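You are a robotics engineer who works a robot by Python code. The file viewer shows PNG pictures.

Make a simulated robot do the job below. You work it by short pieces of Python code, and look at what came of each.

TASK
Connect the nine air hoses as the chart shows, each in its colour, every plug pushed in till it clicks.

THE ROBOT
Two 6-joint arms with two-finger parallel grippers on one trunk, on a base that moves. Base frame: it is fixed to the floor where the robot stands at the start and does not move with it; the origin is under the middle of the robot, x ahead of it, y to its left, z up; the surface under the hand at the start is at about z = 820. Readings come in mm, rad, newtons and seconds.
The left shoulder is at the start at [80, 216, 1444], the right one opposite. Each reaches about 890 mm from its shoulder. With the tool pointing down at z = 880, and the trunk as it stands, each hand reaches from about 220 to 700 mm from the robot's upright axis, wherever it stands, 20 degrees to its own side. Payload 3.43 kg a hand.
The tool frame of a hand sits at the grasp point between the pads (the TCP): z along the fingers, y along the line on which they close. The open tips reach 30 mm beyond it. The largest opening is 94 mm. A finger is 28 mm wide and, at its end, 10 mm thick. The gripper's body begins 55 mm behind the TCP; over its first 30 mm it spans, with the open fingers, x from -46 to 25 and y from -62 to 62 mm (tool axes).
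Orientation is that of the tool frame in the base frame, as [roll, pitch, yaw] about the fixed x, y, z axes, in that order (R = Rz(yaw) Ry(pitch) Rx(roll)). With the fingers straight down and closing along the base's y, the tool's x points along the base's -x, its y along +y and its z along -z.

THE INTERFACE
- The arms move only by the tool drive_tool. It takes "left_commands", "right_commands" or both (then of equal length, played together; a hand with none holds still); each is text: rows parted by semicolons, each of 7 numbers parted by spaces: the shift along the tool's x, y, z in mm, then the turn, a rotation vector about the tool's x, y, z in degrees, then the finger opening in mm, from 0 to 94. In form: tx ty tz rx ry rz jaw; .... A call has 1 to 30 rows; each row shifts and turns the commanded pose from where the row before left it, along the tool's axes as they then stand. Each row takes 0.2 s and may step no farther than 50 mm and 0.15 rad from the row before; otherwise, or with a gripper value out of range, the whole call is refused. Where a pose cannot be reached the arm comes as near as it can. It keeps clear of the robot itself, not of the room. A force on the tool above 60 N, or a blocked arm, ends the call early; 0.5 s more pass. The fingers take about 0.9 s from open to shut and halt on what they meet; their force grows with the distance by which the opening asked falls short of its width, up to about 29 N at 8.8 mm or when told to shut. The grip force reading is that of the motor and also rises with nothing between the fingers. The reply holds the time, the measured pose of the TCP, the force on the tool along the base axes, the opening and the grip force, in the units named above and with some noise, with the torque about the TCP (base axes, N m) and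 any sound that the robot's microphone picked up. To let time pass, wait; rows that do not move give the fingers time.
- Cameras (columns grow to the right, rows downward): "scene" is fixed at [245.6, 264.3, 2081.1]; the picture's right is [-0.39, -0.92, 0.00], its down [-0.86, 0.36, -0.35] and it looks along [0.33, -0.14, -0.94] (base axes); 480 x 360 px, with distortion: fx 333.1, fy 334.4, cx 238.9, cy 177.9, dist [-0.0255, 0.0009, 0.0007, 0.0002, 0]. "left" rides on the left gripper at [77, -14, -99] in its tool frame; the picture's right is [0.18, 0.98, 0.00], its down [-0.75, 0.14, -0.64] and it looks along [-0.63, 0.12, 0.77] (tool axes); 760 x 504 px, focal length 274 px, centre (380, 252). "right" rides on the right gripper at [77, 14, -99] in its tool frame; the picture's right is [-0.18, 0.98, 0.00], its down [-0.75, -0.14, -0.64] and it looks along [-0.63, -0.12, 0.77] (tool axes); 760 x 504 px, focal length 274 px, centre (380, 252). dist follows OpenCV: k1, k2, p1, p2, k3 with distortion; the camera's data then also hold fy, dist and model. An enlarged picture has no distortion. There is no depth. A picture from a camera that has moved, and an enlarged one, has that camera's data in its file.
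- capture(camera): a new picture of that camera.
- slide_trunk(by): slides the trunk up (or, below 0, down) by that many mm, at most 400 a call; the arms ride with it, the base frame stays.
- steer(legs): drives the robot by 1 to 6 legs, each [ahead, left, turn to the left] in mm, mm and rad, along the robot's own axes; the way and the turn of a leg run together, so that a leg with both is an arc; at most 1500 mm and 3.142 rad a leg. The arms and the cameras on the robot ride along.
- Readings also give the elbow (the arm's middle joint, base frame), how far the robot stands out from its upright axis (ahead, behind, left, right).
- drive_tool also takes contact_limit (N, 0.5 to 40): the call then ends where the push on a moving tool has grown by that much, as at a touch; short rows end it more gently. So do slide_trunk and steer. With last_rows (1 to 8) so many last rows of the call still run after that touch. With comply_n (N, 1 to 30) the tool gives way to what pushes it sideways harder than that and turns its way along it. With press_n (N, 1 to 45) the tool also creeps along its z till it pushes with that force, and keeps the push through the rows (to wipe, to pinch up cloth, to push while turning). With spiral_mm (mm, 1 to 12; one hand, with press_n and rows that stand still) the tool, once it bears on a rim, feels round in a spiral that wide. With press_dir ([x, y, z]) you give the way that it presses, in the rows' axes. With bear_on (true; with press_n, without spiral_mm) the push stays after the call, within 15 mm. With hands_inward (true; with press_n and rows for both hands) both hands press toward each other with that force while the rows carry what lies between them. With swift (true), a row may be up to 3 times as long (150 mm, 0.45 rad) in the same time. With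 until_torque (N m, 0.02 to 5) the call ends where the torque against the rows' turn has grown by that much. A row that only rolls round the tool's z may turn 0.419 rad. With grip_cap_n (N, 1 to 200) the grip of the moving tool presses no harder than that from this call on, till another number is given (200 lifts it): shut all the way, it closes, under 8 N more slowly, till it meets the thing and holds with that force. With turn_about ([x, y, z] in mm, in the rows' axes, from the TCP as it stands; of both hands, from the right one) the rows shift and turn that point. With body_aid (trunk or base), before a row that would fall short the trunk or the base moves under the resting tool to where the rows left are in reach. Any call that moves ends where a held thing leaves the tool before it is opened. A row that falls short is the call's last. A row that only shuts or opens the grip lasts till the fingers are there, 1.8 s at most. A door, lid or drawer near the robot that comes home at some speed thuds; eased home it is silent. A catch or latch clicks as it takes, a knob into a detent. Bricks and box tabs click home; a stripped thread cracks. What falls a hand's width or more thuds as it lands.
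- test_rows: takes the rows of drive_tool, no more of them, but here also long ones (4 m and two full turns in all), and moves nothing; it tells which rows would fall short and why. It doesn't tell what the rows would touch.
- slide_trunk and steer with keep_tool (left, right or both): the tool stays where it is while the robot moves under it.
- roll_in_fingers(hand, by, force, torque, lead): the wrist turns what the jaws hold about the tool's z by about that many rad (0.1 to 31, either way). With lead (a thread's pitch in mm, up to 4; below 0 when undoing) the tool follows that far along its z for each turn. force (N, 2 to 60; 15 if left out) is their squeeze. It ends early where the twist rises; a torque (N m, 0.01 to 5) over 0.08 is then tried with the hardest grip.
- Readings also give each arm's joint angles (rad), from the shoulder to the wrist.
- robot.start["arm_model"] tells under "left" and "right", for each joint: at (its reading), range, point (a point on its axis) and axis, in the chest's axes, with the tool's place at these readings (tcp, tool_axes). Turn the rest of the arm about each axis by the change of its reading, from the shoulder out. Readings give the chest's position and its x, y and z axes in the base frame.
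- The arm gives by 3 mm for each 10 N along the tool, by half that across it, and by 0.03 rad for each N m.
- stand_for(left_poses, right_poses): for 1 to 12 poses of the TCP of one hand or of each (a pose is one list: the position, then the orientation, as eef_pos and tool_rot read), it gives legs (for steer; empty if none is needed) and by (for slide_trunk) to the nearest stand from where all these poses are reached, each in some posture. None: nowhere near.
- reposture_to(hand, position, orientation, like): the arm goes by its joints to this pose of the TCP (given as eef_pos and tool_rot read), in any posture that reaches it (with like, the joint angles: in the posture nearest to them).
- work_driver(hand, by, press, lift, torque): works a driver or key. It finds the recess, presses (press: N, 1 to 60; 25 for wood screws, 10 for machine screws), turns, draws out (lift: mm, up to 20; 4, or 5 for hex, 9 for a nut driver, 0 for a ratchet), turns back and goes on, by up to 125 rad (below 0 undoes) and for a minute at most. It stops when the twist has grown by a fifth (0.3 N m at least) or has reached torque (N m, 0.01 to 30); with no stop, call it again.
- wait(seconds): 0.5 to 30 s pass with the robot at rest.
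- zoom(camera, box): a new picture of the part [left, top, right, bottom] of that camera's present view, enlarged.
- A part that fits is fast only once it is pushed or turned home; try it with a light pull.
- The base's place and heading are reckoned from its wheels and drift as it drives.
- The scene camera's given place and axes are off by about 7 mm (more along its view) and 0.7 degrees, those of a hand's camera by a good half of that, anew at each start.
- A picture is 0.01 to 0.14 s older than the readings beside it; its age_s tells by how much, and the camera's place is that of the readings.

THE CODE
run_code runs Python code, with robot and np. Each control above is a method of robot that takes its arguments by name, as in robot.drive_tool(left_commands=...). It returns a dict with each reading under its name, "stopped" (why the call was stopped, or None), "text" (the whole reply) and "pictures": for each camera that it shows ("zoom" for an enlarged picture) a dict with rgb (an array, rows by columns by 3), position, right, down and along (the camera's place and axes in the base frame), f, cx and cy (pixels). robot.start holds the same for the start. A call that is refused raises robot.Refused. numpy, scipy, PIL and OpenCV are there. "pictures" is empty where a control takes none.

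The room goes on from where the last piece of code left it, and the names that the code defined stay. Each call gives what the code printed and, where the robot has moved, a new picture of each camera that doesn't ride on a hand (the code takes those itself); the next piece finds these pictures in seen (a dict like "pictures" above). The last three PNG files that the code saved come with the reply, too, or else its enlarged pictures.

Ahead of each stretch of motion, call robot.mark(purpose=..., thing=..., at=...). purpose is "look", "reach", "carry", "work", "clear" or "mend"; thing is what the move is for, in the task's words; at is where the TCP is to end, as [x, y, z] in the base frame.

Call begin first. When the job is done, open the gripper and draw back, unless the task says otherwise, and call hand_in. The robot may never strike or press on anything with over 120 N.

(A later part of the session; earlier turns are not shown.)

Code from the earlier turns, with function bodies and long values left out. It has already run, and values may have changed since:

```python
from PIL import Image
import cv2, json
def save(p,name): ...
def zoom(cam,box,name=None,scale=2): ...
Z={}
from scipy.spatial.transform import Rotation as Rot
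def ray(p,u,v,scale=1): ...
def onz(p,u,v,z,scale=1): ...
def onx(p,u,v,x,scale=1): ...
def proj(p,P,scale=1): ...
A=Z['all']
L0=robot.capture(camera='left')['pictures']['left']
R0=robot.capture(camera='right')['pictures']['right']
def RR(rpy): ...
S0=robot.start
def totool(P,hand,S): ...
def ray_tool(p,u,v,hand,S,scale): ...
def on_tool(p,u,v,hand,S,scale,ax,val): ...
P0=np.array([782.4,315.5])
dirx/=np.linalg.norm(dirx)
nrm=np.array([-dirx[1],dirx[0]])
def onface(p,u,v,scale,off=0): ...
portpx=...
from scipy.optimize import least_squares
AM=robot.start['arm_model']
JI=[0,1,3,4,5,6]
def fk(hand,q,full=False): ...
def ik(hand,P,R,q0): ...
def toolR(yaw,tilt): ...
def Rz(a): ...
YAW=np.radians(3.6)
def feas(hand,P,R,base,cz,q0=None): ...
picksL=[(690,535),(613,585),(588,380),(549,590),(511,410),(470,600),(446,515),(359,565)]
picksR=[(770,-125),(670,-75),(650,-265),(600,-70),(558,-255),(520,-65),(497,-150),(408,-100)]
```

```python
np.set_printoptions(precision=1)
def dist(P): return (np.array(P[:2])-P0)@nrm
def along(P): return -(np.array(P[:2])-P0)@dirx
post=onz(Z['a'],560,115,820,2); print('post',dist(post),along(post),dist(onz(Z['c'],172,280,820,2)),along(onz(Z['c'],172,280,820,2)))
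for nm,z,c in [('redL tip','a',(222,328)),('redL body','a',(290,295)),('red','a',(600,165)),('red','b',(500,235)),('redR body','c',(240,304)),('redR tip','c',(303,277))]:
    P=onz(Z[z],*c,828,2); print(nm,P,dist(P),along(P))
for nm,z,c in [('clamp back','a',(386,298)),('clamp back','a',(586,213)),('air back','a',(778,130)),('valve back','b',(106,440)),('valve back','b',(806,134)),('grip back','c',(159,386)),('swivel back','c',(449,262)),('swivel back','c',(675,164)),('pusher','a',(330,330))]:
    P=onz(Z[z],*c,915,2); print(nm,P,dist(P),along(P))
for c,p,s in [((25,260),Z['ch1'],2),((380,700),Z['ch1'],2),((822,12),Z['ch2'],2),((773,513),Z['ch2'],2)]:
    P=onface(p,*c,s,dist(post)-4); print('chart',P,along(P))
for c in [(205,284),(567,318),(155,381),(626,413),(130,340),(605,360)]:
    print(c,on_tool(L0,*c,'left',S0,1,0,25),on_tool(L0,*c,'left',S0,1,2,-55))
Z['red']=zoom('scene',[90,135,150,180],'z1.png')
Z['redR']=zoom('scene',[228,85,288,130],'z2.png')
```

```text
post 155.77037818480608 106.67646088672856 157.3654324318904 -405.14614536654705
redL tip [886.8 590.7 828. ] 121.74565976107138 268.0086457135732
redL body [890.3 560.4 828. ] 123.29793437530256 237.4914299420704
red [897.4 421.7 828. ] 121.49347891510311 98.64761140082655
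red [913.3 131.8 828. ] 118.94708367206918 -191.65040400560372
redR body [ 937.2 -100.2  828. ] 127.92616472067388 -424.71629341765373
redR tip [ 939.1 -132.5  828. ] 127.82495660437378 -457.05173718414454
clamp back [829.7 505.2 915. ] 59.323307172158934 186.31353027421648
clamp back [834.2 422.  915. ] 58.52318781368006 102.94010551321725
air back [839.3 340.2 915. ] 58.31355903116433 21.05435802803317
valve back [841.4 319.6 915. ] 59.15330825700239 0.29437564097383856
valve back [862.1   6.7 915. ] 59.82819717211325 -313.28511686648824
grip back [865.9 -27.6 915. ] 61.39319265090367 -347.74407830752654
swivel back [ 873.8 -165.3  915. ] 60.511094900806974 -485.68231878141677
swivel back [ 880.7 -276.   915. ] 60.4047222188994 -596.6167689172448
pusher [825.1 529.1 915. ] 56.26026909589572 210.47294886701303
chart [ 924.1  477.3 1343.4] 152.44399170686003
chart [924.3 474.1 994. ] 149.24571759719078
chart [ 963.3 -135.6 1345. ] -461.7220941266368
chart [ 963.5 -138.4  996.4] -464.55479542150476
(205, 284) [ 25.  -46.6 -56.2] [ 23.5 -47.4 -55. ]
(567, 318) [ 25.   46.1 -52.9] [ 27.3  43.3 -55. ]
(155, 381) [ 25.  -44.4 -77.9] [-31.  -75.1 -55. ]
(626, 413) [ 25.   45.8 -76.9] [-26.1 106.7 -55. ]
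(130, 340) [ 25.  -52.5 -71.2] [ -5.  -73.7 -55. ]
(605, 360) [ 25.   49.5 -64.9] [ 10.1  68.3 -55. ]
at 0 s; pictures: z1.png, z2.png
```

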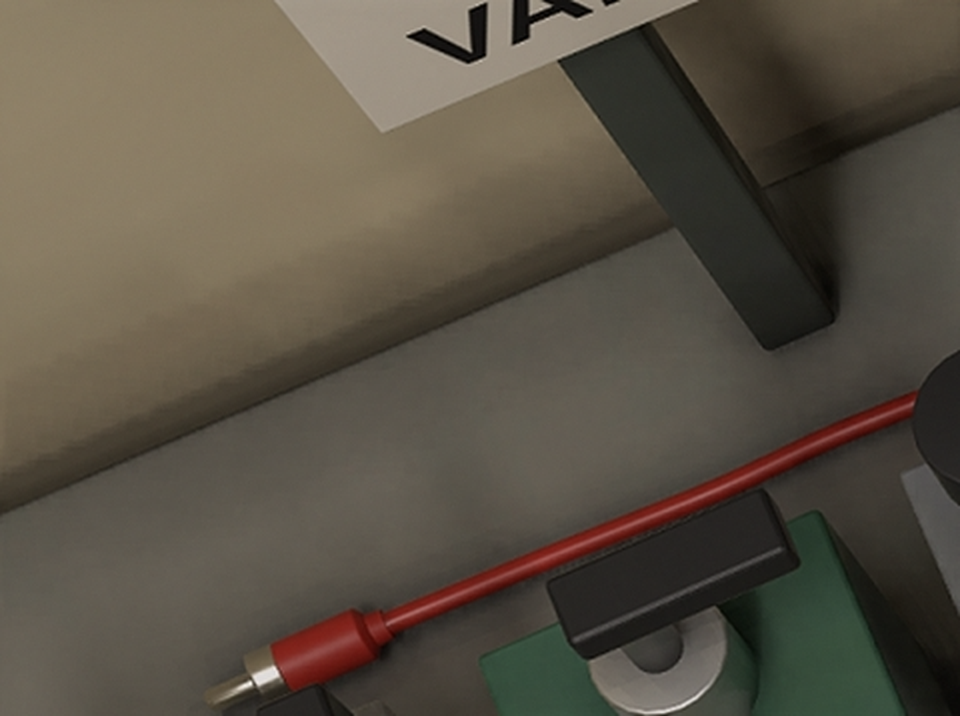

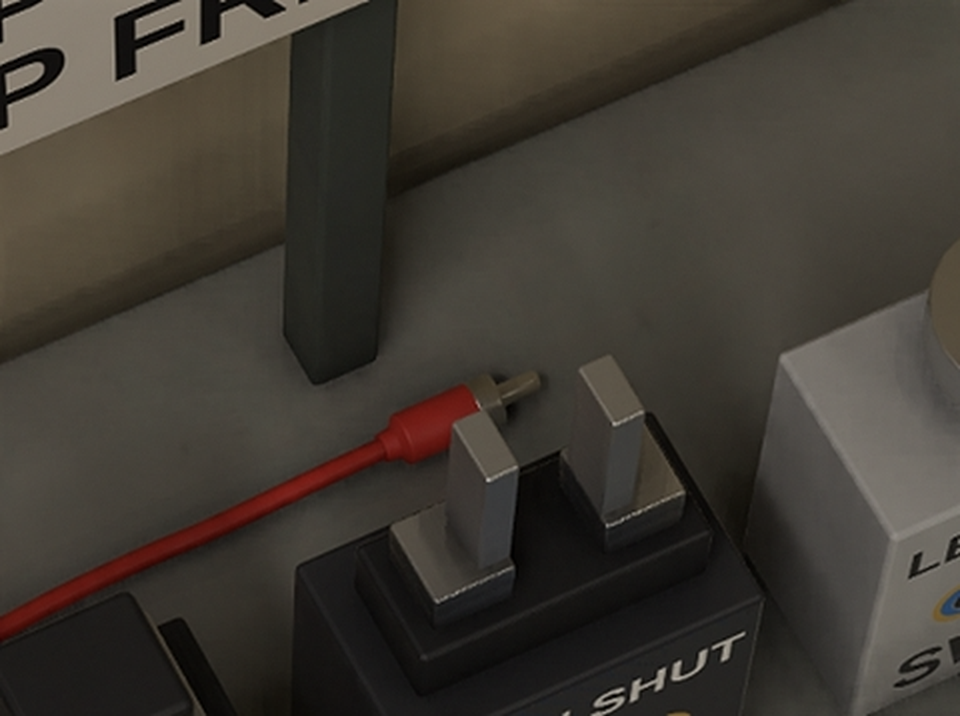

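```python
Z['hand']=zoom('scene',[370,90,470,165],'z1.png')
Z['left_end']=zoom('scene',[20,140,140,230],'z2.png')
p=Z['hand']; R=RR(S0['right_tool_rot']); T=np.array(S0['right_eef_pos'])
for v in [(0,0,30),(0,47,30),(77,14,-99),(0,0,-205),(0,0,-135),(25,46,-55),(25,-46,-55),(-46,46,-55)]: print(v,proj(p,T+R@np.array(v),2))
print(p['f'])
```

```text
(0, 0, 30) [150.5 537.7]
(0, 47, 30) [ 47.6 579.2]
(77, 14, -99) [385.9 571.9]
(0, 0, -205) [449.4 218.5]
(0, 0, -135) [347.6 327.2]
(25, 46, -55) [174.3 535.6]
(25, -46, -55) [388.7 449.2]
(-46, 46, -55) [ 73.2 377.3]
1555.1
at 0 s; pictures: z1.png, z2.png
```

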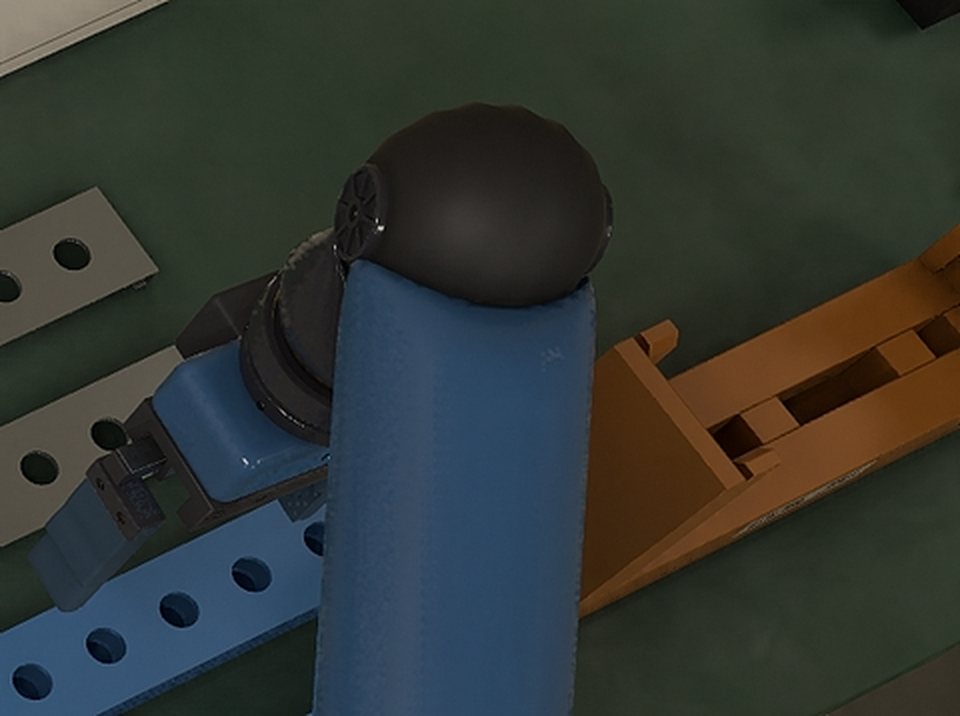

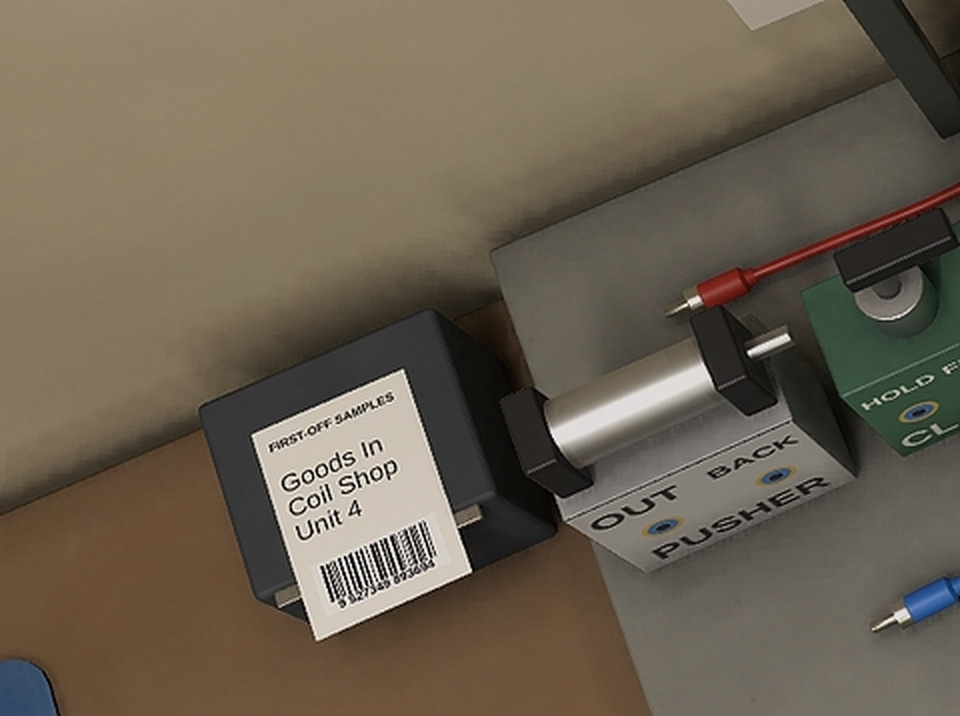

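```python
from scipy.interpolate import PchipInterpolator
B0=toolR(0,0)
def ypr2R(yaw,tilt,lean=0):  # degrees; yaw = way the plug points
    return Rot.from_euler('ZXY',[yaw,lean,-tilt],degrees=True).as_matrix()@B0
def R2ypr(R):
    a=Rot.from_matrix(R@B0.T).as_euler('ZXY',degrees=True); return np.array([a[0],-a[2],a[1]])
assert np.allclose(ypr2R(40,22),toolR(np.radians(40),22))
ST=dict(robot.start); JAW={'left':94.,'right':94.}; LOG=[]
def upd(r):
    for k,v in r.items():
        if k!='pictures': ST[k]=v
    return r
def pose(h): return np.array(ST[h+'_eef_pos'],float),RR(ST[h+'_tool_rot'])
def state(h):
    P,R=pose(h); return np.r_[P,R2ypr(R),JAW[h]]
def plan(wps,step=40,astep=7.5,ease=True,nmin=2):
    # wps: {hand:[ [x,y,z,yaw,tilt,lean,jaw],... ]}
    W={h:np.vstack([state(h)]+[np.array(w,float) for w in ws]) for h,ws in wps.items()}
    n=len(next(iter(W.values())))
    c=np.zeros(n-1)
    for h,w in W.items():
        for i in range(n-1):
            ang=np.degrees(Rot.from_matrix(ypr2R(*w[i,3:6]).T@ypr2R(*w[i+1,3:6])).magnitude())
            c[i]=max(c[i],np.linalg.norm(w[i+1,:3]-w[i,:3])/step,ang/astep,0.3)
    t=np.r_[0,np.cumsum(c)]
    F={h:PchipInterpolator(t,w,axis=0) for h,w in W.items()}
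    N=max(nmin,int(np.ceil(t[-1]))+(1 if ease and t[-1]>2 else 0))
    while True:
        wt=np.ones(N)
        if ease and N>=4: wt[0]=0.55; wt[-1]=0.45
        s=np.cumsum(wt)/wt.sum()*t[-1]
        out={};ok=True;S={}
        for h in W:
            P,R=pose(h); rows=[]; S[h]=F[h](s)
            for v in S[h]:
                R2=ypr2R(*v[3:6]); d=R.T@(v[:3]-P); rv=Rot.from_matrix(R.T@R2).as_rotvec()
                if np.linalg.norm(d)>49 or np.linalg.norm(rv)>0.147: ok=False
                rows.append(np.r_[d,np.degrees(rv),np.clip(v[6],0,94)]); P,R=v[:3],R2
            out[h]=rows
        if ok: return out,S
        N+=1
def txt(rows): return '; '.join(' '.join('%.3f'%x for x in r) for r in rows)
def show(r=None):
    for h in ('left','right'):
        s=state(h); print(h,'pos',s[:3].round(1),'ypr',s[3:6].round(1),'F',ST[h+'_ft_force'],'w',ST[h+'_gripper_width'],'g',ST[h+'_grip_force'])
    if r is not None:
        extra=[l for l in r['text'].split('\n') if not l.startswith(('left_','right_','trunk travel','robot x','stands out','chest','clock'))]
        print('t',r.get('clock'),'stopped:',r['stopped'],extra)
def drive(rows,quiet=False,**kw):
    n=len(next(iter(rows.values())))
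    for i in range(0,n,30):
        r=upd(robot.drive_tool(**{h+'_commands':txt(v[i:i+30]) for h,v in rows.items()},**kw)); LOG.append(r['text'])
        for h,v in rows.items(): JAW[h]=float(v[min(i+30,n)-1][6])
        if r['stopped']: break
    if not quiet: show(r)
    return r
def go(wps,step=40,astep=7.5,ease=True,nmin=2,**kw):
    rows,S=plan(wps,step,astep,ease,nmin); return drive(rows,**kw)
def test(wps,**kw):
    rows,S=plan(wps,**kw); r=robot.test_rows(**{h+'_commands':txt(v[:30]) for h,v in rows.items()}); print(len(next(iter(rows.values()))),r['text'][:900])
picksL=[(690,545),(615,595),(590,385),(547,600),(507,403),(464,610),(440,520),(355,575)]
picksR=[(778,-105),(675,-62),(653,-255),(605,-58),(562,-248),(527,-50),(503,-135),(413,-85)]
for base,cz in [((80,185,YAW),1360),((80,185,YAW),1340)]:
    print('---',base,cz); t=22
    f=lambda h,P,R:'%.0f/%.2f'%feas(h,P,R,base,cz)[1:]
    for dz in (0,80):
        print('pickL',[f('left',[p[0],p[1]-8,855+dz],toolR(YAW+np.pi/2,t)) for p in picksL])
        print('pickR',[f('right',[p[0],p[1]+8,855+dz],toolR(YAW-np.pi/2,t)) for p in picksR])
    print('portL',[f('left',[790-0.063*(y-315)-25,y,888],toolR(YAW,t)) for y in (645,510,395,290,120)])
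    print('portR',[f('right',[790-0.063*(y-315)-25,y,888],toolR(YAW,t)) for y in (325,225,50,-75,-225)])
```

```text
--- (80, 185, np.float64(0.06283185307179587)) 1360
pickL ['0/0.45', '0/0.36', '0/0.16', '0/0.30', '0/0.09', '0/0.30', '0/0.20', '0/0.33']
pickR ['0/0.45', '0/0.31', '0/0.45', '0/0.22', '0/0.37', '0/0.15', '0/0.24', '0/0.20']
pickL ['0/0.22', '0/0.14', '12/0.00', '0/0.08', '26/0.00', '0/0.06', '7/0.00', '0/0.08']
pickR ['0/0.36', '0/0.09', '0/0.23', '1/0.00', '0/0.14', '14/0.00', '0/0.00', '8/0.00']
portL ['0/0.74', '0/0.68', '0/0.67', '0/0.71', '2/0.18']
portR ['0/0.37', '0/0.75', '0/0.67', '0/0.68', '0/0.78']
--- (80, 185, np.float64(0.06283185307179587)) 1340
pickL ['0/0.38', '0/0.30', '0/0.10', '0/0.25', '0/0.03', '0/0.24', '0/0.14', '0/0.27']
pickR ['0/0.56', '0/0.25', '0/0.39', '0/0.16', '0/0.31', '0/0.09', '0/0.18', '0/0.14']
pickL ['0/0.17', '0/0.09', '23/0.00', '0/0.03', '36/0.00', '0/0.00', '17/0.00', '0/0.01']
pickR ['0/0.30', '0/0.04', '0/0.18', '11/0.00', '0/0.08', '24/0.00', '10/0.00', '18/0.00']
portL ['0/0.68', '0/0.62', '0/0.61', '0/0.65', '0/0.43']
portR ['0/0.54', '0/0.69', '0/0.61', '0/0.62', '0/0.71']
at 0 s; pictures: none, as the robot has not moved
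```

```python
START={'L':L0,'R':R0,'S':dict(S0)}
robot.mark(purpose='reach',thing='blue hose for valves A to gripper OPEN',at=[570,545,999])
r=upd(robot.steer(legs=[[80,164,0.061]])); show(r); print(ST['robot x, y, heading'],ST['chest position'])
L1=robot.capture(camera='left')['pictures']['left']; R1=robot.capture(camera='right')['pictures']['right']
save(L1,'l.png'); save(R1,'r.png')
```

```text
left pos [ 568.7  541.4 1001.2] ypr [ 3.5 -0.   0.1] F [0.1, -0.3, 0.4] w 94.0 g 0.0
right pos [ 639.7 -253.4  999. ] ypr [ 3.5 -0.   0.2] F [-0.6, 0.4, 0.1] w 94.1 g 0.1
t 1.7 stopped: None []
[75.7, 165.0, 0.063] [74.2, 162.5, 1443.5]
at 2 s; pictures: scene, l.png, r.png
```

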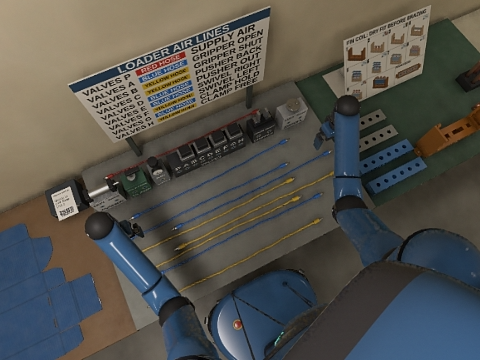

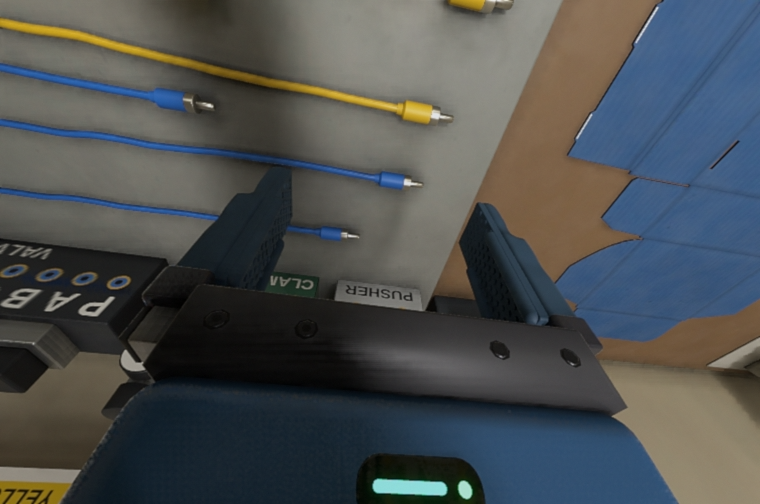

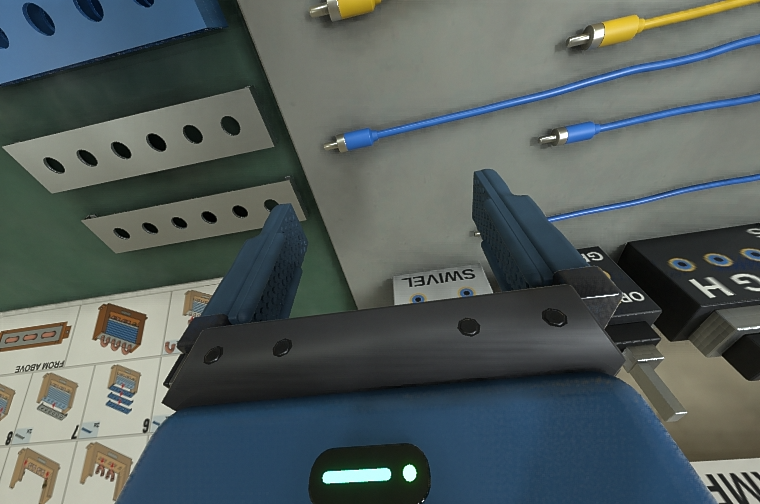

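```python
for i in range(3):
    r=robot.capture(camera='left'); p=r['pictures']['left']; print(list(r.keys()),p['position'],np.array(p['along'])*1000,np.array(p['right'])*1000)
def mosaic(cam,box=(0,0,760,378),k=3):
    # virtual picture k times enlarged, from zoom tiles
    W,H=(760,504) if cam!='scene' else (480,360)
    tw,th=W//k,H//k
    l,t,r_,b=box; out=np.zeros(((b-t)*k,(r_-l)*k,3),np.uint8); base=robot.capture(camera=cam)['pictures'][cam]
    f=base['f']*k; cx=(base['cx']-l+0.5)*k-0.5; cy=(base['cy']-t+0.5)*k-0.5
    for y in range(t,b,th-8):
        for x in range(l,r_,tw-8):
            x0=min(x,W-tw); y0=min(y,H-th)
            p=robot.zoom(camera=cam,box=[x0,y0,x0+tw,y0+th])['pictures']['zoom']
            s=f/p['f']; M=np.array([[s,0,cx-s*p['cx']],[0,s,cy-s*p['cy']]])
            im=cv2.warpAffine(np.asarray(p['rgb']),M,out.shape[1::-1],flags=cv2.INTER_LINEAR)
            m=cv2.warpAffine(np.full(p['rgb'].shape[:2],255,np.uint8),M,out.shape[1::-1])==255
            out[m]=im[m]
    q=dict(base); q.update(rgb=out,f=f,cx=cx,cy=cy,cam=cam); return q
import time; t0=time.time()
p=robot.zoom(camera='left',box=[0,168,253,336])['pictures']['zoom']; print({k:v for k,v in p.items() if k!='rgb'},time.time()-t0)
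ML1=mosaic('left'); MR1=mosaic('right'); print(time.time()-t0)
save(ML1,'l.png'); save(MR1,'r.png'); S1=dict(ST)
```

```text
['stopped', 'text', 'taken', 'pictures'] [ 491.2  521.  1099.3] [ 624.1  157.9 -765.2] [-242.2  970.3    2.7]
['stopped', 'text', 'taken', 'pictures'] [ 491.2  521.  1099.3] [ 624.1  157.9 -765.2] [-242.2  970.3    2.7]
['stopped', 'text', 'taken', 'pictures'] [ 491.2  521.  1099.3] [ 624.1  157.9 -765.2] [-242.2  970.3    2.7]
{'position': array([ 491.2,  521. , 1099.3]), 'right': array([-0.2,  1. ,  0. ]), 'down': array([0.7, 0.2, 0.6]), 'along': array([ 0.6,  0.2, -0.8]), 'f': 823.2, 'cx': 1140.0, 'cy': 252.0, 'age_s': 0.048} 0.8952183723449707
27.35320782661438
at 2 s; pictures: none, as the robot has not moved
```

```python
save(ML1,'l.png'); save(MR1,'r.png')
print(ML1['cx'],ML1['cy'],ML1['f'])
```

```text
1141.0 757.0 823.1999999999999
at 2 s; pictures: none, as the robot has not moved
```

View /workdir/runs/start0/l.png

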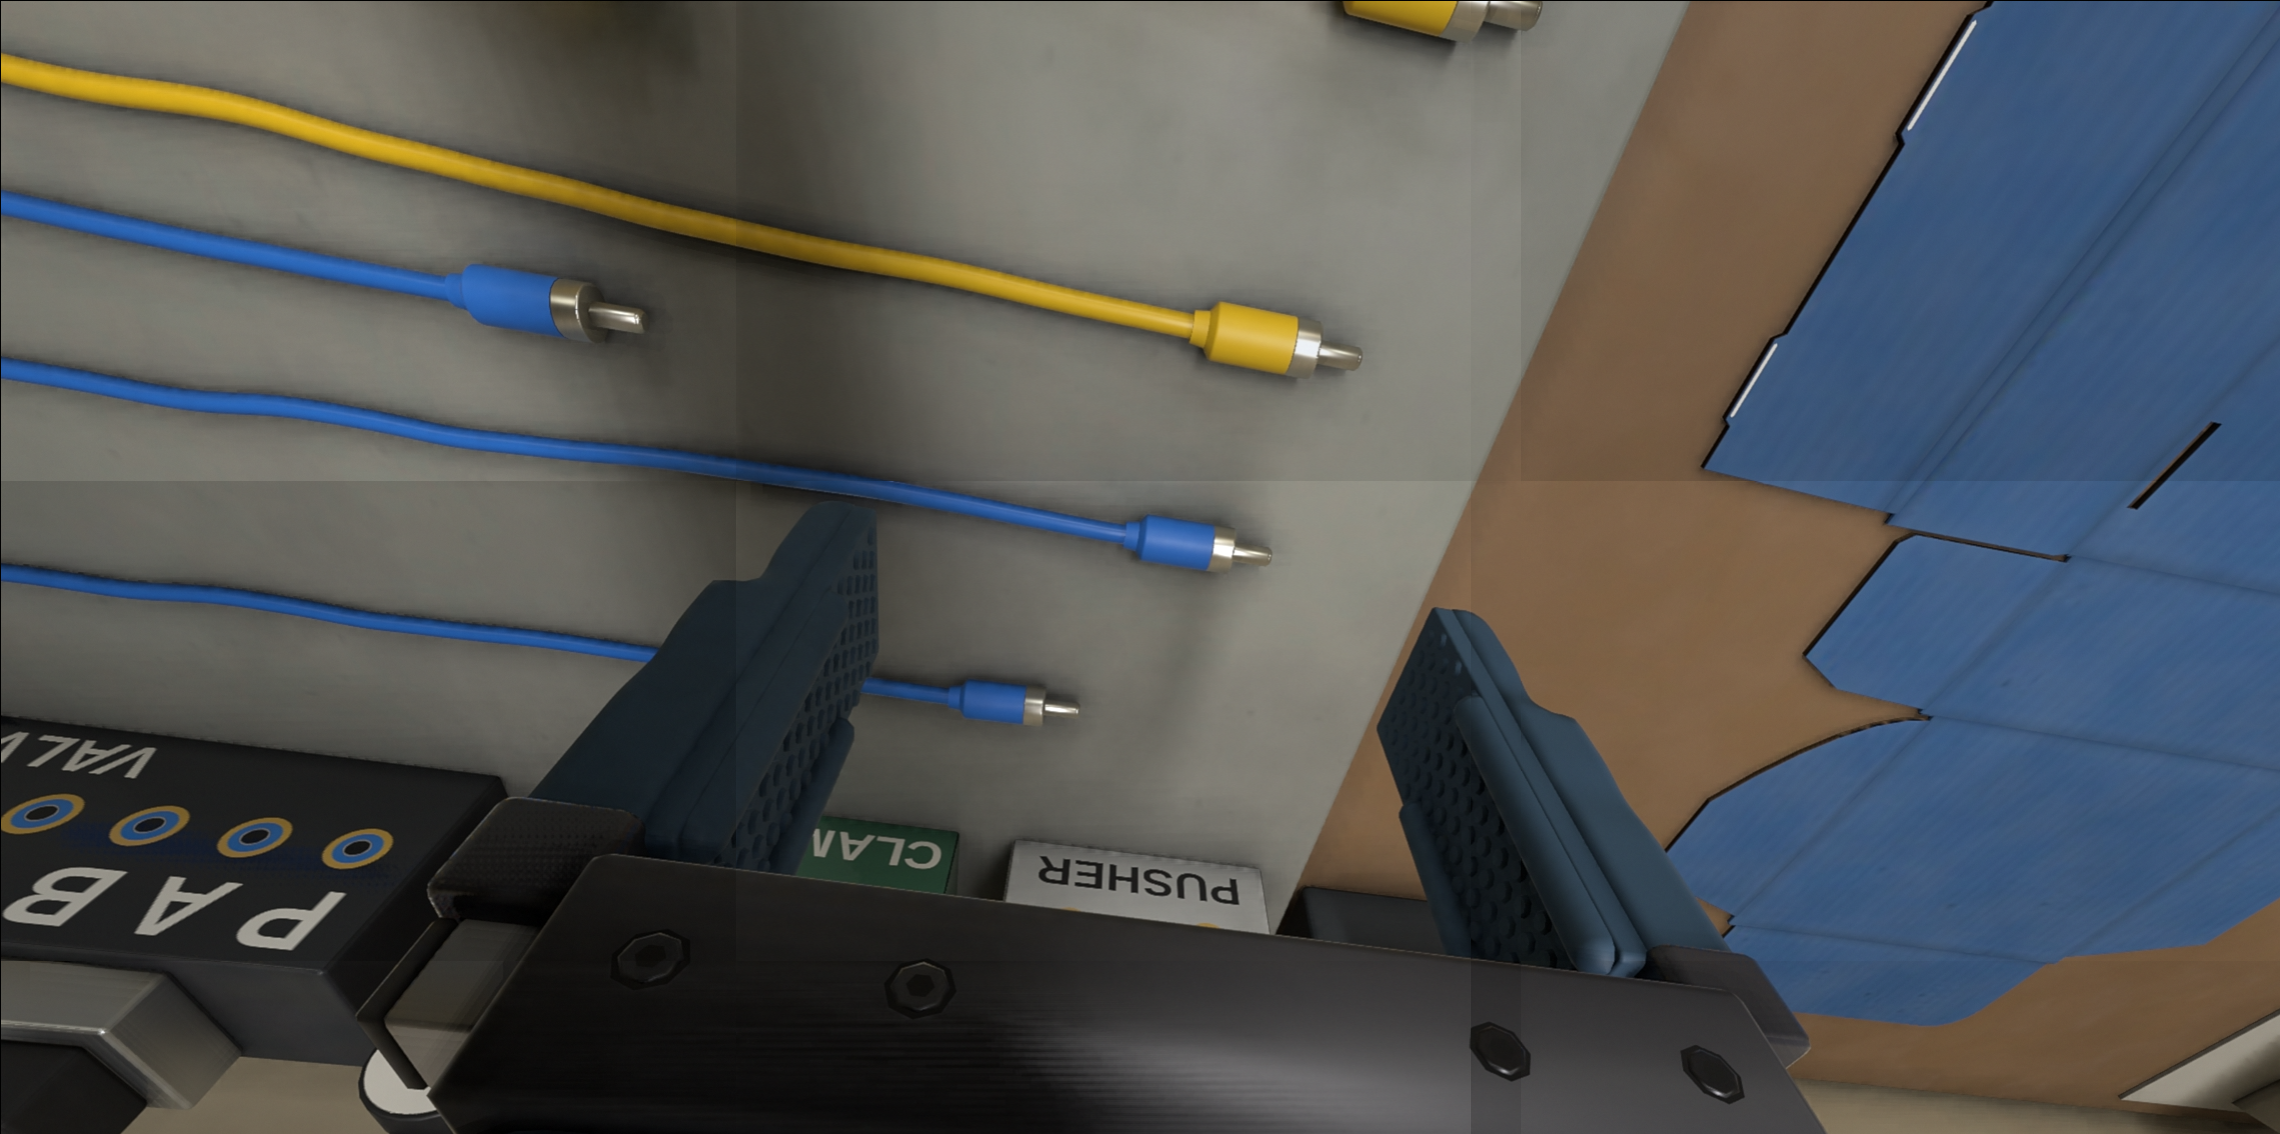

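View /workdir/runs/start0/r.png

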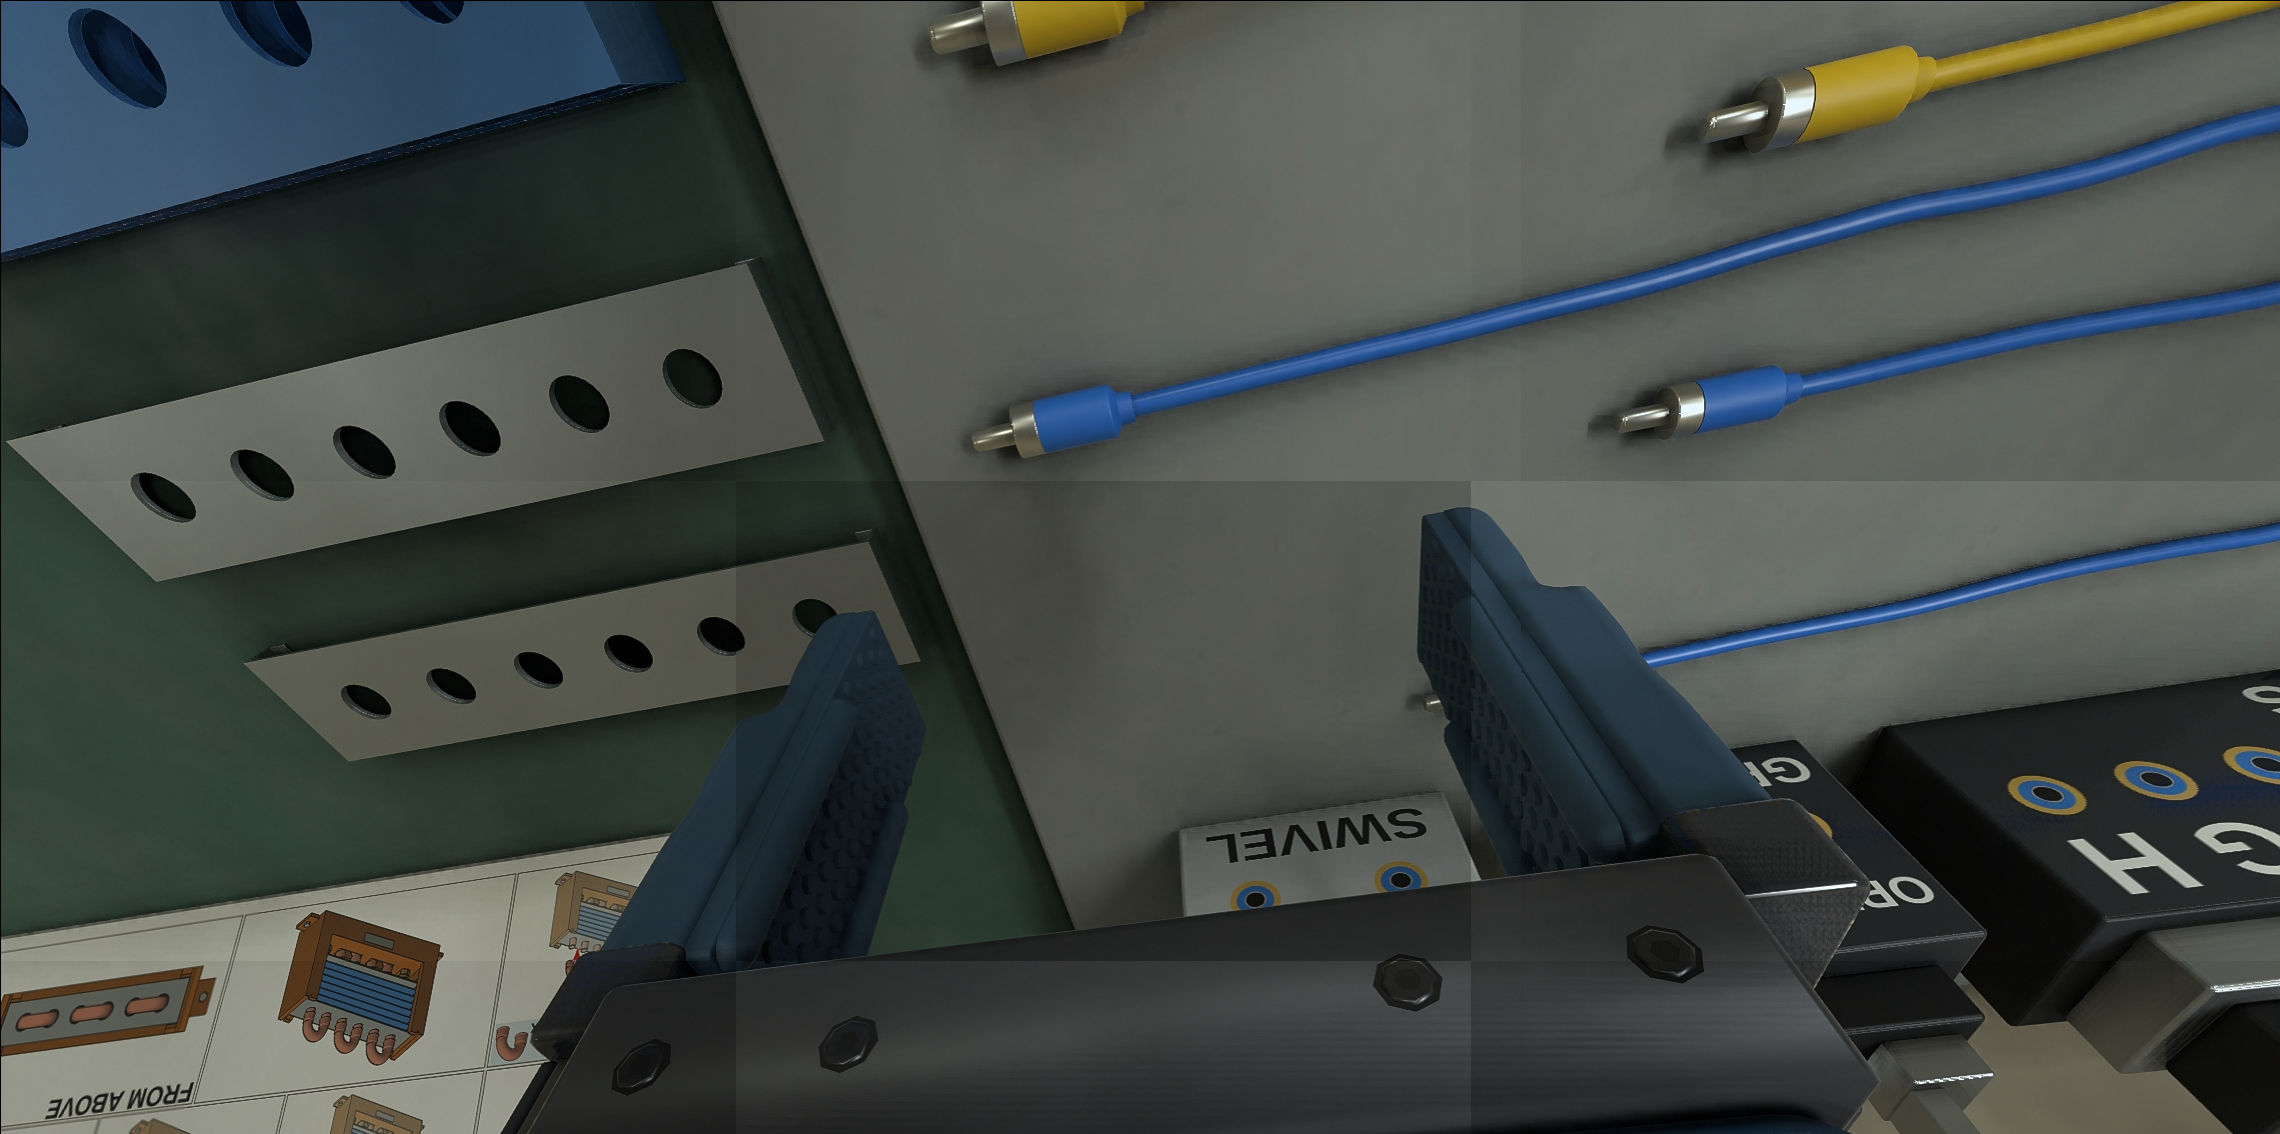

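```python
def ray(p,u,v,scale=1):
    u=(u+0.5)/scale; v=(v+0.5)/scale
    d=np.array(p['along'])+np.array(p['right'])*(u-p['cx'])/p['f']+np.array(p['down'])*(v-p['cy'])/p['f']
    return np.array(p['position'],float),d/np.linalg.norm(d)
def proj(p,P,scale=1):
    q=np.array(P,float)-np.array(p['position']); a=q@np.array(p['along'])
    return np.stack([p['cx']+p['f']*(q@np.array(p['right']))/a,p['cy']+p['f']*(q@np.array(p['down']))/a],-1)*scale-0.5
for n,c in {'b1L tip':(1078,709),'b1L rear':(950,697),'b2L tip':(1271,557),'b3L tip':(645,321),'y4L tip':(1361,358)}.items(): print(n,onz(ML1,*c,829))
for n,c in {'b1R tip':(1425,703),'b2R tip':(1622,422),'b3R tip':(973,441),'y4R tip':(1707,129),'y5R':(931,38)}.items(): print(n,onz(MR1,*c,829))
print('corners',onz(MR1,1884,727,820),onz(MR1,1795,741,820),onz(MR1,1442,793,820),onz(MR1,1181,828,820),onz(ML1,499,777,820),onz(ML1,1014,841,820),onz(ML1,1260,867,820))
```

```text
b1L tip [693.2 545.8 829. ]
b1L rear [699.6 494.4 829. ]
b2L tip [610.3 599.4 829. ]
b3L tip [583.2 393.3 829. ]
y4L tip [541.3 603.6 829. ]
b1R tip [ 770.4 -152.5  829. ]
b2R tip [ 665.4 -100.8  829. ]
b3R tip [ 645.4 -307.3  829. ]
y4R tip [591.  -97.2 829. ]
y5R [ 548.5 -292.7  829. ]
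corners [815.4  47.4 820. ] [818.6  12.3 820. ] [ 830.3 -136.8  820. ] [ 837.5 -257.5  820. ] [800.3 300.3 820. ] [785.7 532.  820. ] [774.7 654.2 820. ]
at 2 s; pictures: none, as the robot has not moved
```

```python
def tri(obs):
    A_=np.zeros((3,3));b=np.zeros(3)
    for o,d in obs: M=np.eye(3)-np.outer(d,d); A_+=M; b+=M@o
    P=np.linalg.solve(A_,b); return P,[round(float(np.linalg.norm(np.cross(P-o,d))),1) for o,d in obs]
print('y4L',tri([ray(Z['f1'],1382,187,2),ray(ML1,1358,358)]))
print('b2L',tri([ray(Z['f1'],1116,470,2),ray(ML1,1269,557)]))
print('b3L',tri([ray(Z['f1'],177,198,2),ray(ML1,643,321)]))
print('b3R',tri([ray(R0,541,209),ray(MR1,975,441)]))
print('b2R',tri([ray(R0,722,197),ray(MR1,1622,422)]))
print('b1R',tri([ray(Z['r1'],303,80),ray(MR1,1428,703)]))
print('LEFT',tri([ray(Z['r1'],269,282),ray(MR1,1401,880)]))
print('H',tri([ray(Z['l2'],374,213),ray(MR1,2047,795)]))
print('G',tri([ray(Z['l2'],486,220),ray(MR1,2156,780)]))
print('gripper corner',tri([ray(Z['l2'],313,97),ray(Z['r1'],716,97),ray(MR1,1795,741)]))
print('valve corner',tri([ray(Z['l2'],413,105),ray(MR1,1884,727)]))
print('start only: OPEN',tri([ray(Z['l2'],106,196),ray(Z['r1'],760,208)]),'corner',tri([ray(Z['l2'],313,97),ray(Z['r1'],716,97)]))
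```

```text
y4L (array([535.2, 593.2, 860.8]), [0.5, 0.5])
b2L (array([596.2, 589.7, 860.5]), [0.4, 0.4])
b3L (array([573.3, 406.6, 858.3]), [0.0, 0.0])
b3R (array([ 637.1, -300.5,  854. ]), [0.4, 0.4])
b2R (array([ 663.4, -108.2,  840.7]), [2.8, 2.8])
b1R (array([ 754.2, -158.9,  850.9]), [0.6, 0.6])
LEFT (array([ 808.4, -173.6,  888.3]), [0.4, 0.4])
H (array([786.1,  38.4, 894.4]), [0.7, 0.7])
G (array([784.2,  71.7, 893.8]), [0.8, 0.8])
gripper corner (array([792.5, -16. , 848.6]), [0.9, 2.0, 1.9])
valve corner (array([789.4,  17.3, 849.5]), [0.8, 0.8])
start only: OPEN (array([794.3, -43.8, 891.4]), [1.9, 1.9]) corner (array([793.6, -17.4, 847.9]), [0.8, 0.8])
at 2 s; pictures: none, as the robot has not moved
```

```python
from scipy import ndimage as ndi
def camR(p): return np.c_[p['right'],p['down'],p['along']]
def find_port(p,uv,rad):
    # centre of the blue ring (outer edge) near uv; rad: search radius in px
    im=np.asarray(p['rgb']).astype(float); u,v=int(uv[0]),int(uv[1]); x0,y0=max(0,u-rad),max(0,v-rad)
    c=im[y0:v+rad,x0:u+rad]
    if c.size==0: return None
    k=max(1,int(120/rad)); c=cv2.resize(c,None,fx=k,fy=k,interpolation=cv2.INTER_CUBIC)
    s=(c[...,2]-c[...,0])/(c.sum(2)+60)
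    m=(s>0.06)&(c[...,1]>35); lab,n=ndi.label(m); best=None
    for i in range(1,n+1):
        mi=lab==i; mf=ndi.binary_fill_holes(mi)
        if mf.sum()<80 or mf.sum()-mi.sum()<0.08*mf.sum(): continue
        cs,_=cv2.findContours(mf.astype(np.uint8),cv2.RETR_EXTERNAL,cv2.CHAIN_APPROX_NONE); e=cv2.fitEllipse(cs[0])
        q=mf.sum()/(np.pi*(e[1][0]+1)*(e[1][1]+1)/4)
        cu=np.array([(e[0][0]+.5)/k-.5+x0,(e[0][1]+.5)/k-.5+y0]); d=np.linalg.norm(cu-uv)
        if abs(q-1)<0.06 and (best is None or d<best[0]): best=(d,cu,(cs[0][:,0,:]+.5)/k-.5+[x0,y0],np.array(e[1])/k)
    return None if best is None else best[1:]
OBS=[]  # (cam, view, stand, name, pos, R, xy, sigma)
def addobs(p,cam,view,stand,name,uv,scale=1,sig=1.0):
    xy=np.array([((uv[0]+.5)/scale-p['cx'])/p['f'],((uv[1]+.5)/scale-p['cy'])/p['f']])
    OBS.append((cam,view,stand,name,np.array(p['position'],float),camR(p),xy,sig/scale/p['f']))
def addport(p,cam,view,stand,name,uv,rad=45,sig=0.6):
    r=find_port(p,np.array(uv,float),rad)
    if r is None: print('miss',view,name); addobs(p,cam,view,stand,name,uv,1,sig*2.5); return
    addobs(p,cam,view,stand,name,r[0],1,sig)
for k,(z,u,v) in portpx.items(): addport(Z[z],'scene','s',0,k,(u/2,v/2),16,0.4)
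addport(Z['l2'],'left','L0',0,'H',(374,213),60); addport(Z['l2'],'left','L0',0,'OPEN',(106,196),60)
addport(Z['r1'],'right','R0',0,'LEFT',(269,282),60); addport(Z['r1'],'right','R0',0,'SHUT',(588,238),60)
for n,c in {'P':(357,848),'A':(254,837),'B':(149,825),'C':(42,814)}.items(): addport(ML1,'left','L1',1,n,c)
for n,c in {'H':(2047,795),'G':(2156,780),'LEFT':(1401,880),'RIGHT':(1256,900)}.items(): addport(MR1,'right','R1',1,n,c)
for n,c in {'y4L':(1382,187),'b2L':(1116,470),'b3L':(177,198)}.items(): addobs(Z['f1'],'left','L0',0,'t_'+n,c,2,4)
for n,c in {'b7L':(375,181),'y6L':(646,402)}.items(): addobs(Z['l1'],'left','L0',0,'t_'+n,c,1,4)
for n,c in {'b1L':(1077,709),'y4L':(1358,358),'b2L':(1269,557),'b3L':(642,321),'y6L':(1535,14)}.items(): addobs(ML1,'left','L1',1,'t_'+n,c,1,2.5)
addobs(Z['r1'],'right','R0',0,'t_b1R',(304,80),1,3)
for n,c in {'b3R':(541,209),'y5R':(577,121)}.items(): addobs(R0,'right','R0',0,'t_'+n,c,1,2)
for n,c in {'b1R':(1428,703),'b2R':(1625,422),'b3R':(976,441),'y4R':(1711,128),'y5R':(935,38)}.items(): addobs(MR1,'right','R1',1,'t_'+n,c,1,2.5)
for n,(a,b) in {'b1':((307,615),(964,287)),'b2':((279,711),(963,385)),'b3':(None,(1140,335)),'y4':((292,779),(987,447)),'y5':((493,740),(1170,417)),'y6':((306,864),(1014,520)),'b7':((404,854),(1105,509)),'y8':((380,977),(1101,611))}.items():
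    if a: addobs(A,'scene','s',0,'t_'+n+'L',a,3,3)
    addobs(A,'scene','s',0,'t_'+n+'R',b,3,3)
for n,o in {'c_valveR':[(Z['b'],'scene','s',0,(870,349),2),(Z['l2'],'left','L0',0,(413,105),1),(MR1,'right','R1',1,(1884,727),1)],
 'c_gripL':[(Z['c'],'scene','s',0,(216,603),2),(Z['l2'],'left','L0',0,(313,97),1),(Z['r1'],'right','R0',0,(716,97),1),(MR1,'right','R1',1,(1795,741),1)],
 'c_valveL':[(Z['b'],'scene','s',0,(205,647),2),(ML1,'left','L1',1,(499,777),1)],
 'c_pushL':[(Z['a'],'scene','s',0,(197,641),2),(ML1,'left','L1',1,(1260,867),1)],'c_pushR':[(Z['a'],'scene','s',0,(453,524),2),(ML1,'left','L1',1,(1014,841),1)],
 'c_swL':[(Z['c'],'scene','s',0,(495,479),2),(MR1,'right','R1',1,(1442,793),1)],'c_swR':[(Z['c'],'scene','s',0,(704,388),2),(MR1,'right','R1',1,(1181,828),1)]}.items():
    for p,cam,view,st,c,sc in o: addobs(p,cam,view,st,n,c,sc,3)
PORTS=['OUT','BACK','HOLD','FREE','AIR','P','A','B','C','D','E','F','G','H','OPEN','SHUT','LEFT','RIGHT']
CAL={c:np.zeros(6) for c in ('left','right','scene')}; PT={}; G={}; STAND={}
def bundle(verbose=True,ref=1):
    names=sorted({o[3] for o in OBS}); views=sorted({o[1] for o in OBS if o[0]!='scene'}); stands=sorted({o[2] for o in OBS}-{ref})
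    for n in names:
        if n not in PT:
            o=[o for o in OBS if o[3]==n][0]; d=o[5]@np.r_[o[6],1]; z=891 if n in PORTS else 853; PT[n]=o[4]+d*(z-o[4][2])/d[2]
    g0=[G.get(k,v) for k,v in dict(zt=849,zp=891,zs=858,x0=785,sl=-0.063,pitch=33).items()]
    x0=np.r_[np.concatenate([CAL[c] for c in CAL]),g0,np.zeros(3*len(stands)),np.zeros(6*len(views)),np.concatenate([PT[n] for n in names])]
    ci=np.array([list(CAL).index(o[0]) for o in OBS]); ni=np.array([names.index(o[3]) for o in OBS]); vi=np.array([views.index(o[1]) if o[0]!='scene' else -1 for o in OBS]); si=np.array([stands.index(o[2]) if o[2]!=ref else -1 for o in OBS])
    Pc=np.array([o[4] for o in OBS]); Rc=np.array([o[5] for o in OBS]); XY=np.array([o[6] for o in OBS]); SG=np.array([o[7] for o in OBS])
    ip=[names.index(n) for n in PORTS]; it=[i for i,n in enumerate(names) if n.startswith('t_')]; ic=[i for i,n in enumerate(names) if n.startswith('c_')]; iv=[names.index(n) for n in 'PABCDEFGH']
    def un(x):
        c=x[:18].reshape(3,6); g=x[18:24]; i=24; s=x[i:i+3*len(stands)].reshape(-1,3); i+=s.size; v=x[i:i+6*len(views)].reshape(-1,6); i+=v.size
        return c,g,s,v,x[i:].reshape(-1,3)
    def f(x,raw=False):
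        c,g,s,v,P=un(x); v2=np.vstack([v,np.zeros(6)]); s2=np.vstack([s,np.zeros(3)])[si]
        Q=P[ni]; Q=Rot.from_rotvec(np.c_[0*s2[:,:2],s2[:,2]/1000]).apply(Q-[80,165,0])+[80,165,0]+np.c_[s2[:,:2],0*s2[:,0]]
        e=c[ci]+v2[vi]; q=np.einsum('nji,nj->ni',Rc,Q-Pc)-e[:,:3]; q=Rot.from_rotvec(-e[:,3:]/1000).apply(q)
        r=(q[:,:2]/q[:,2:]-XY)/SG[:,None]
        if raw: return r
        pr=[(c[:2]/[2.5,2.5,2.5,6,6,6]).ravel(),c[2]/[6,6,12,10,10,10],(s/[4,4,6]).ravel(),(v/[.4,.4,.4,1.2,1.2,1.2]).ravel(),
            (P[ip,2]-g[1])/0.15,(P[ip,0]-g[3]-g[4]*P[ip,1])/0.15,(P[it,2]-g[2])/0.7,(P[ic,2]-g[0])/0.5,(P[ic,0]-g[3]-g[4]*P[ic,1])/1.0,(-np.diff(P[iv,1])-g[5])/0.05]
        return np.concatenate([r.ravel()]+pr)
    s_=least_squares(f,x0,loss='soft_l1',x_scale='jac',max_nfev=40); c,g,s,v,P=un(s_.x)
    for i,k in enumerate(CAL): CAL[k]=c[i]
    G.update(zip(['zt','zp','zs','x0','sl','pitch'],g)); PT.update(zip(names,P)); STAND.update(zip(stands,s)); G['views']=dict(zip(views,v))
    r=f(s_.x,True); sd=np.sqrt(np.diag(np.linalg.pinv(s_.jac.T@s_.jac)))
    if verbose:
        for i,k in enumerate(CAL): print(k,CAL[k],'+-',sd[6*i:6*i+6])
        print({k:round(float(G[k]),3) for k in ['zt','zp','zs','x0','sl','pitch']},sd[18:21],STAND,'rms',np.sqrt((r**2).mean()).round(2))
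        print('big',[(o[1],o[3],x.round(1).tolist()) for o,x in zip(OBS,r) if np.abs(x).max()>3])
bundle()
for n in PT: print(n,PT[n],end='; ')
```

```text
miss s BACK
miss s HOLD
miss s FREE
miss s AIR
miss s A
miss s B
miss s C
miss s D
miss s E
miss s F
miss s G
miss s H
miss s OPEN
miss s SHUT
miss s LEFT
miss s RIGHT
miss R1 RIGHT
left [-7.6 -0.5  4.4  3.2 -5.4  0.8] +- [7.7 2.3 3.3 5.3 3.7 3.5]
right [-11.2  -1.3  -1.1   0.5  -0.8   5.3] +- [10.1  2.5  2.7  4.9  4.4  3.5]
scene [ 1.1 -2.7 -4.  -2.2 -1.3 -3.3] +- [ 5.5  5.9 10.8  4.7  5.3  4.5]
{'zt': 847.615, 'zp': 891.665, 'zs': 854.138, 'x0': 788.664, 'sl': -0.066, 'pitch': 33.08} [4.2 3.7 4. ] {0: array([ 0.8, -1.4,  2.9])} rms 0.4
big []
A [771.5 260.6 891.7]; AIR [764.6 364.3 891.7]; B [773.6 227.5 891.7]; BACK [752.5 548.1 891.7]; C [775.9 194.4 891.7]; D [778.  161.3 891.7]; E [780.2 128.3 891.7]; F [782.4  95.2 891.7]; FREE [759.9 436.3 891.7]; G [784.6  62.1 891.7]; H [786.7  29.  891.7]; HOLD [757.2 476.3 891.7]; LEFT [ 801.  -187.3  891.6]; OPEN [792.  -50.2 891.7]; OUT [748.8 604.4 891.7]; P [769.3 293.7 891.7]; RIGHT [ 804.6 -241.4  891.7]; SHUT [795.2 -98.5 891.6]; c_gripL [791.5 -25.1 847.5]; c_pushL [747.2 630.3 847.6]; c_pushR [755.  521.8 847.7]; c_swL [ 799.8 -161.1  847.8]; c_swR [ 806.3 -268.   847.6]; c_valveL [768.4 315.7 847.6]; c_valveR [789.    7.4 847.5]; t_b1L [675.2 534.1 854.1]; t_b1R [ 748.1 -171.6  854.1]; t_b2L [601.3 581.9 854.1]; t_b2R [ 653.4 -124.4  854.1]; t_b3L [576.8 397.8 854.1]; t_b3R [ 633.7 -311.1  854.2]; t_b7L [441.7 514.4 854.1]; t_b7R [ 484.7 -192.   854.1]; t_y4L [540.  586.  854.2]; t_y4R [ 585.8 -120.6  854. ]; t_y5L [502.6 411.1 854.1]; t_y5R [ 546.4 -297.5  854.3]; t_y6L [465.9 595.5 854.2]; t_y6R [ 508.1 -107.8  854.1]; t_y8L [352.6 562.  854.1]; t_y8R [ 398.7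 -142.7  854.1];
at 2 s; pictures: none, as the robot has not moved
```

```python
FZ={}
ims=[]
for h,boxes in (('left',[(250,160,376,244),(430,180,556,264)]),('right',[(230,185,356,269),(440,155,566,239)])):
    row=[]
    for i,b in enumerate(boxes):
        FZ[h,i]=zoom(h,list(b)); im=np.asarray(FZ[h,i]['rgb']).astype(float); row.append((255*(im/255)**0.6).astype(np.uint8))
    ims.append(np.hstack(row))
Image.fromarray(np.vstack(ims)).save('z1.png')
for h in ('left','right'):
    p=FZ[h,0]; P,R=pose(h); print(h,R.T@(p['position']-P),(R.T@camR(p)).T.round(4).tolist())
```

```text
left [ 78.6 -15.3 -98.1] [[0.182, 0.9834, -0.0002], [-0.7528, 0.1393, -0.6434], [-0.6326, 0.1172, 0.7655]]
right [ 78.4  15.4 -98.9] [[-0.1849, 0.9827, -0.0001], [-0.7536, -0.1419, -0.6418], [-0.6308, -0.1187, 0.7669]]
at 2 s; pictures: z1.png
```

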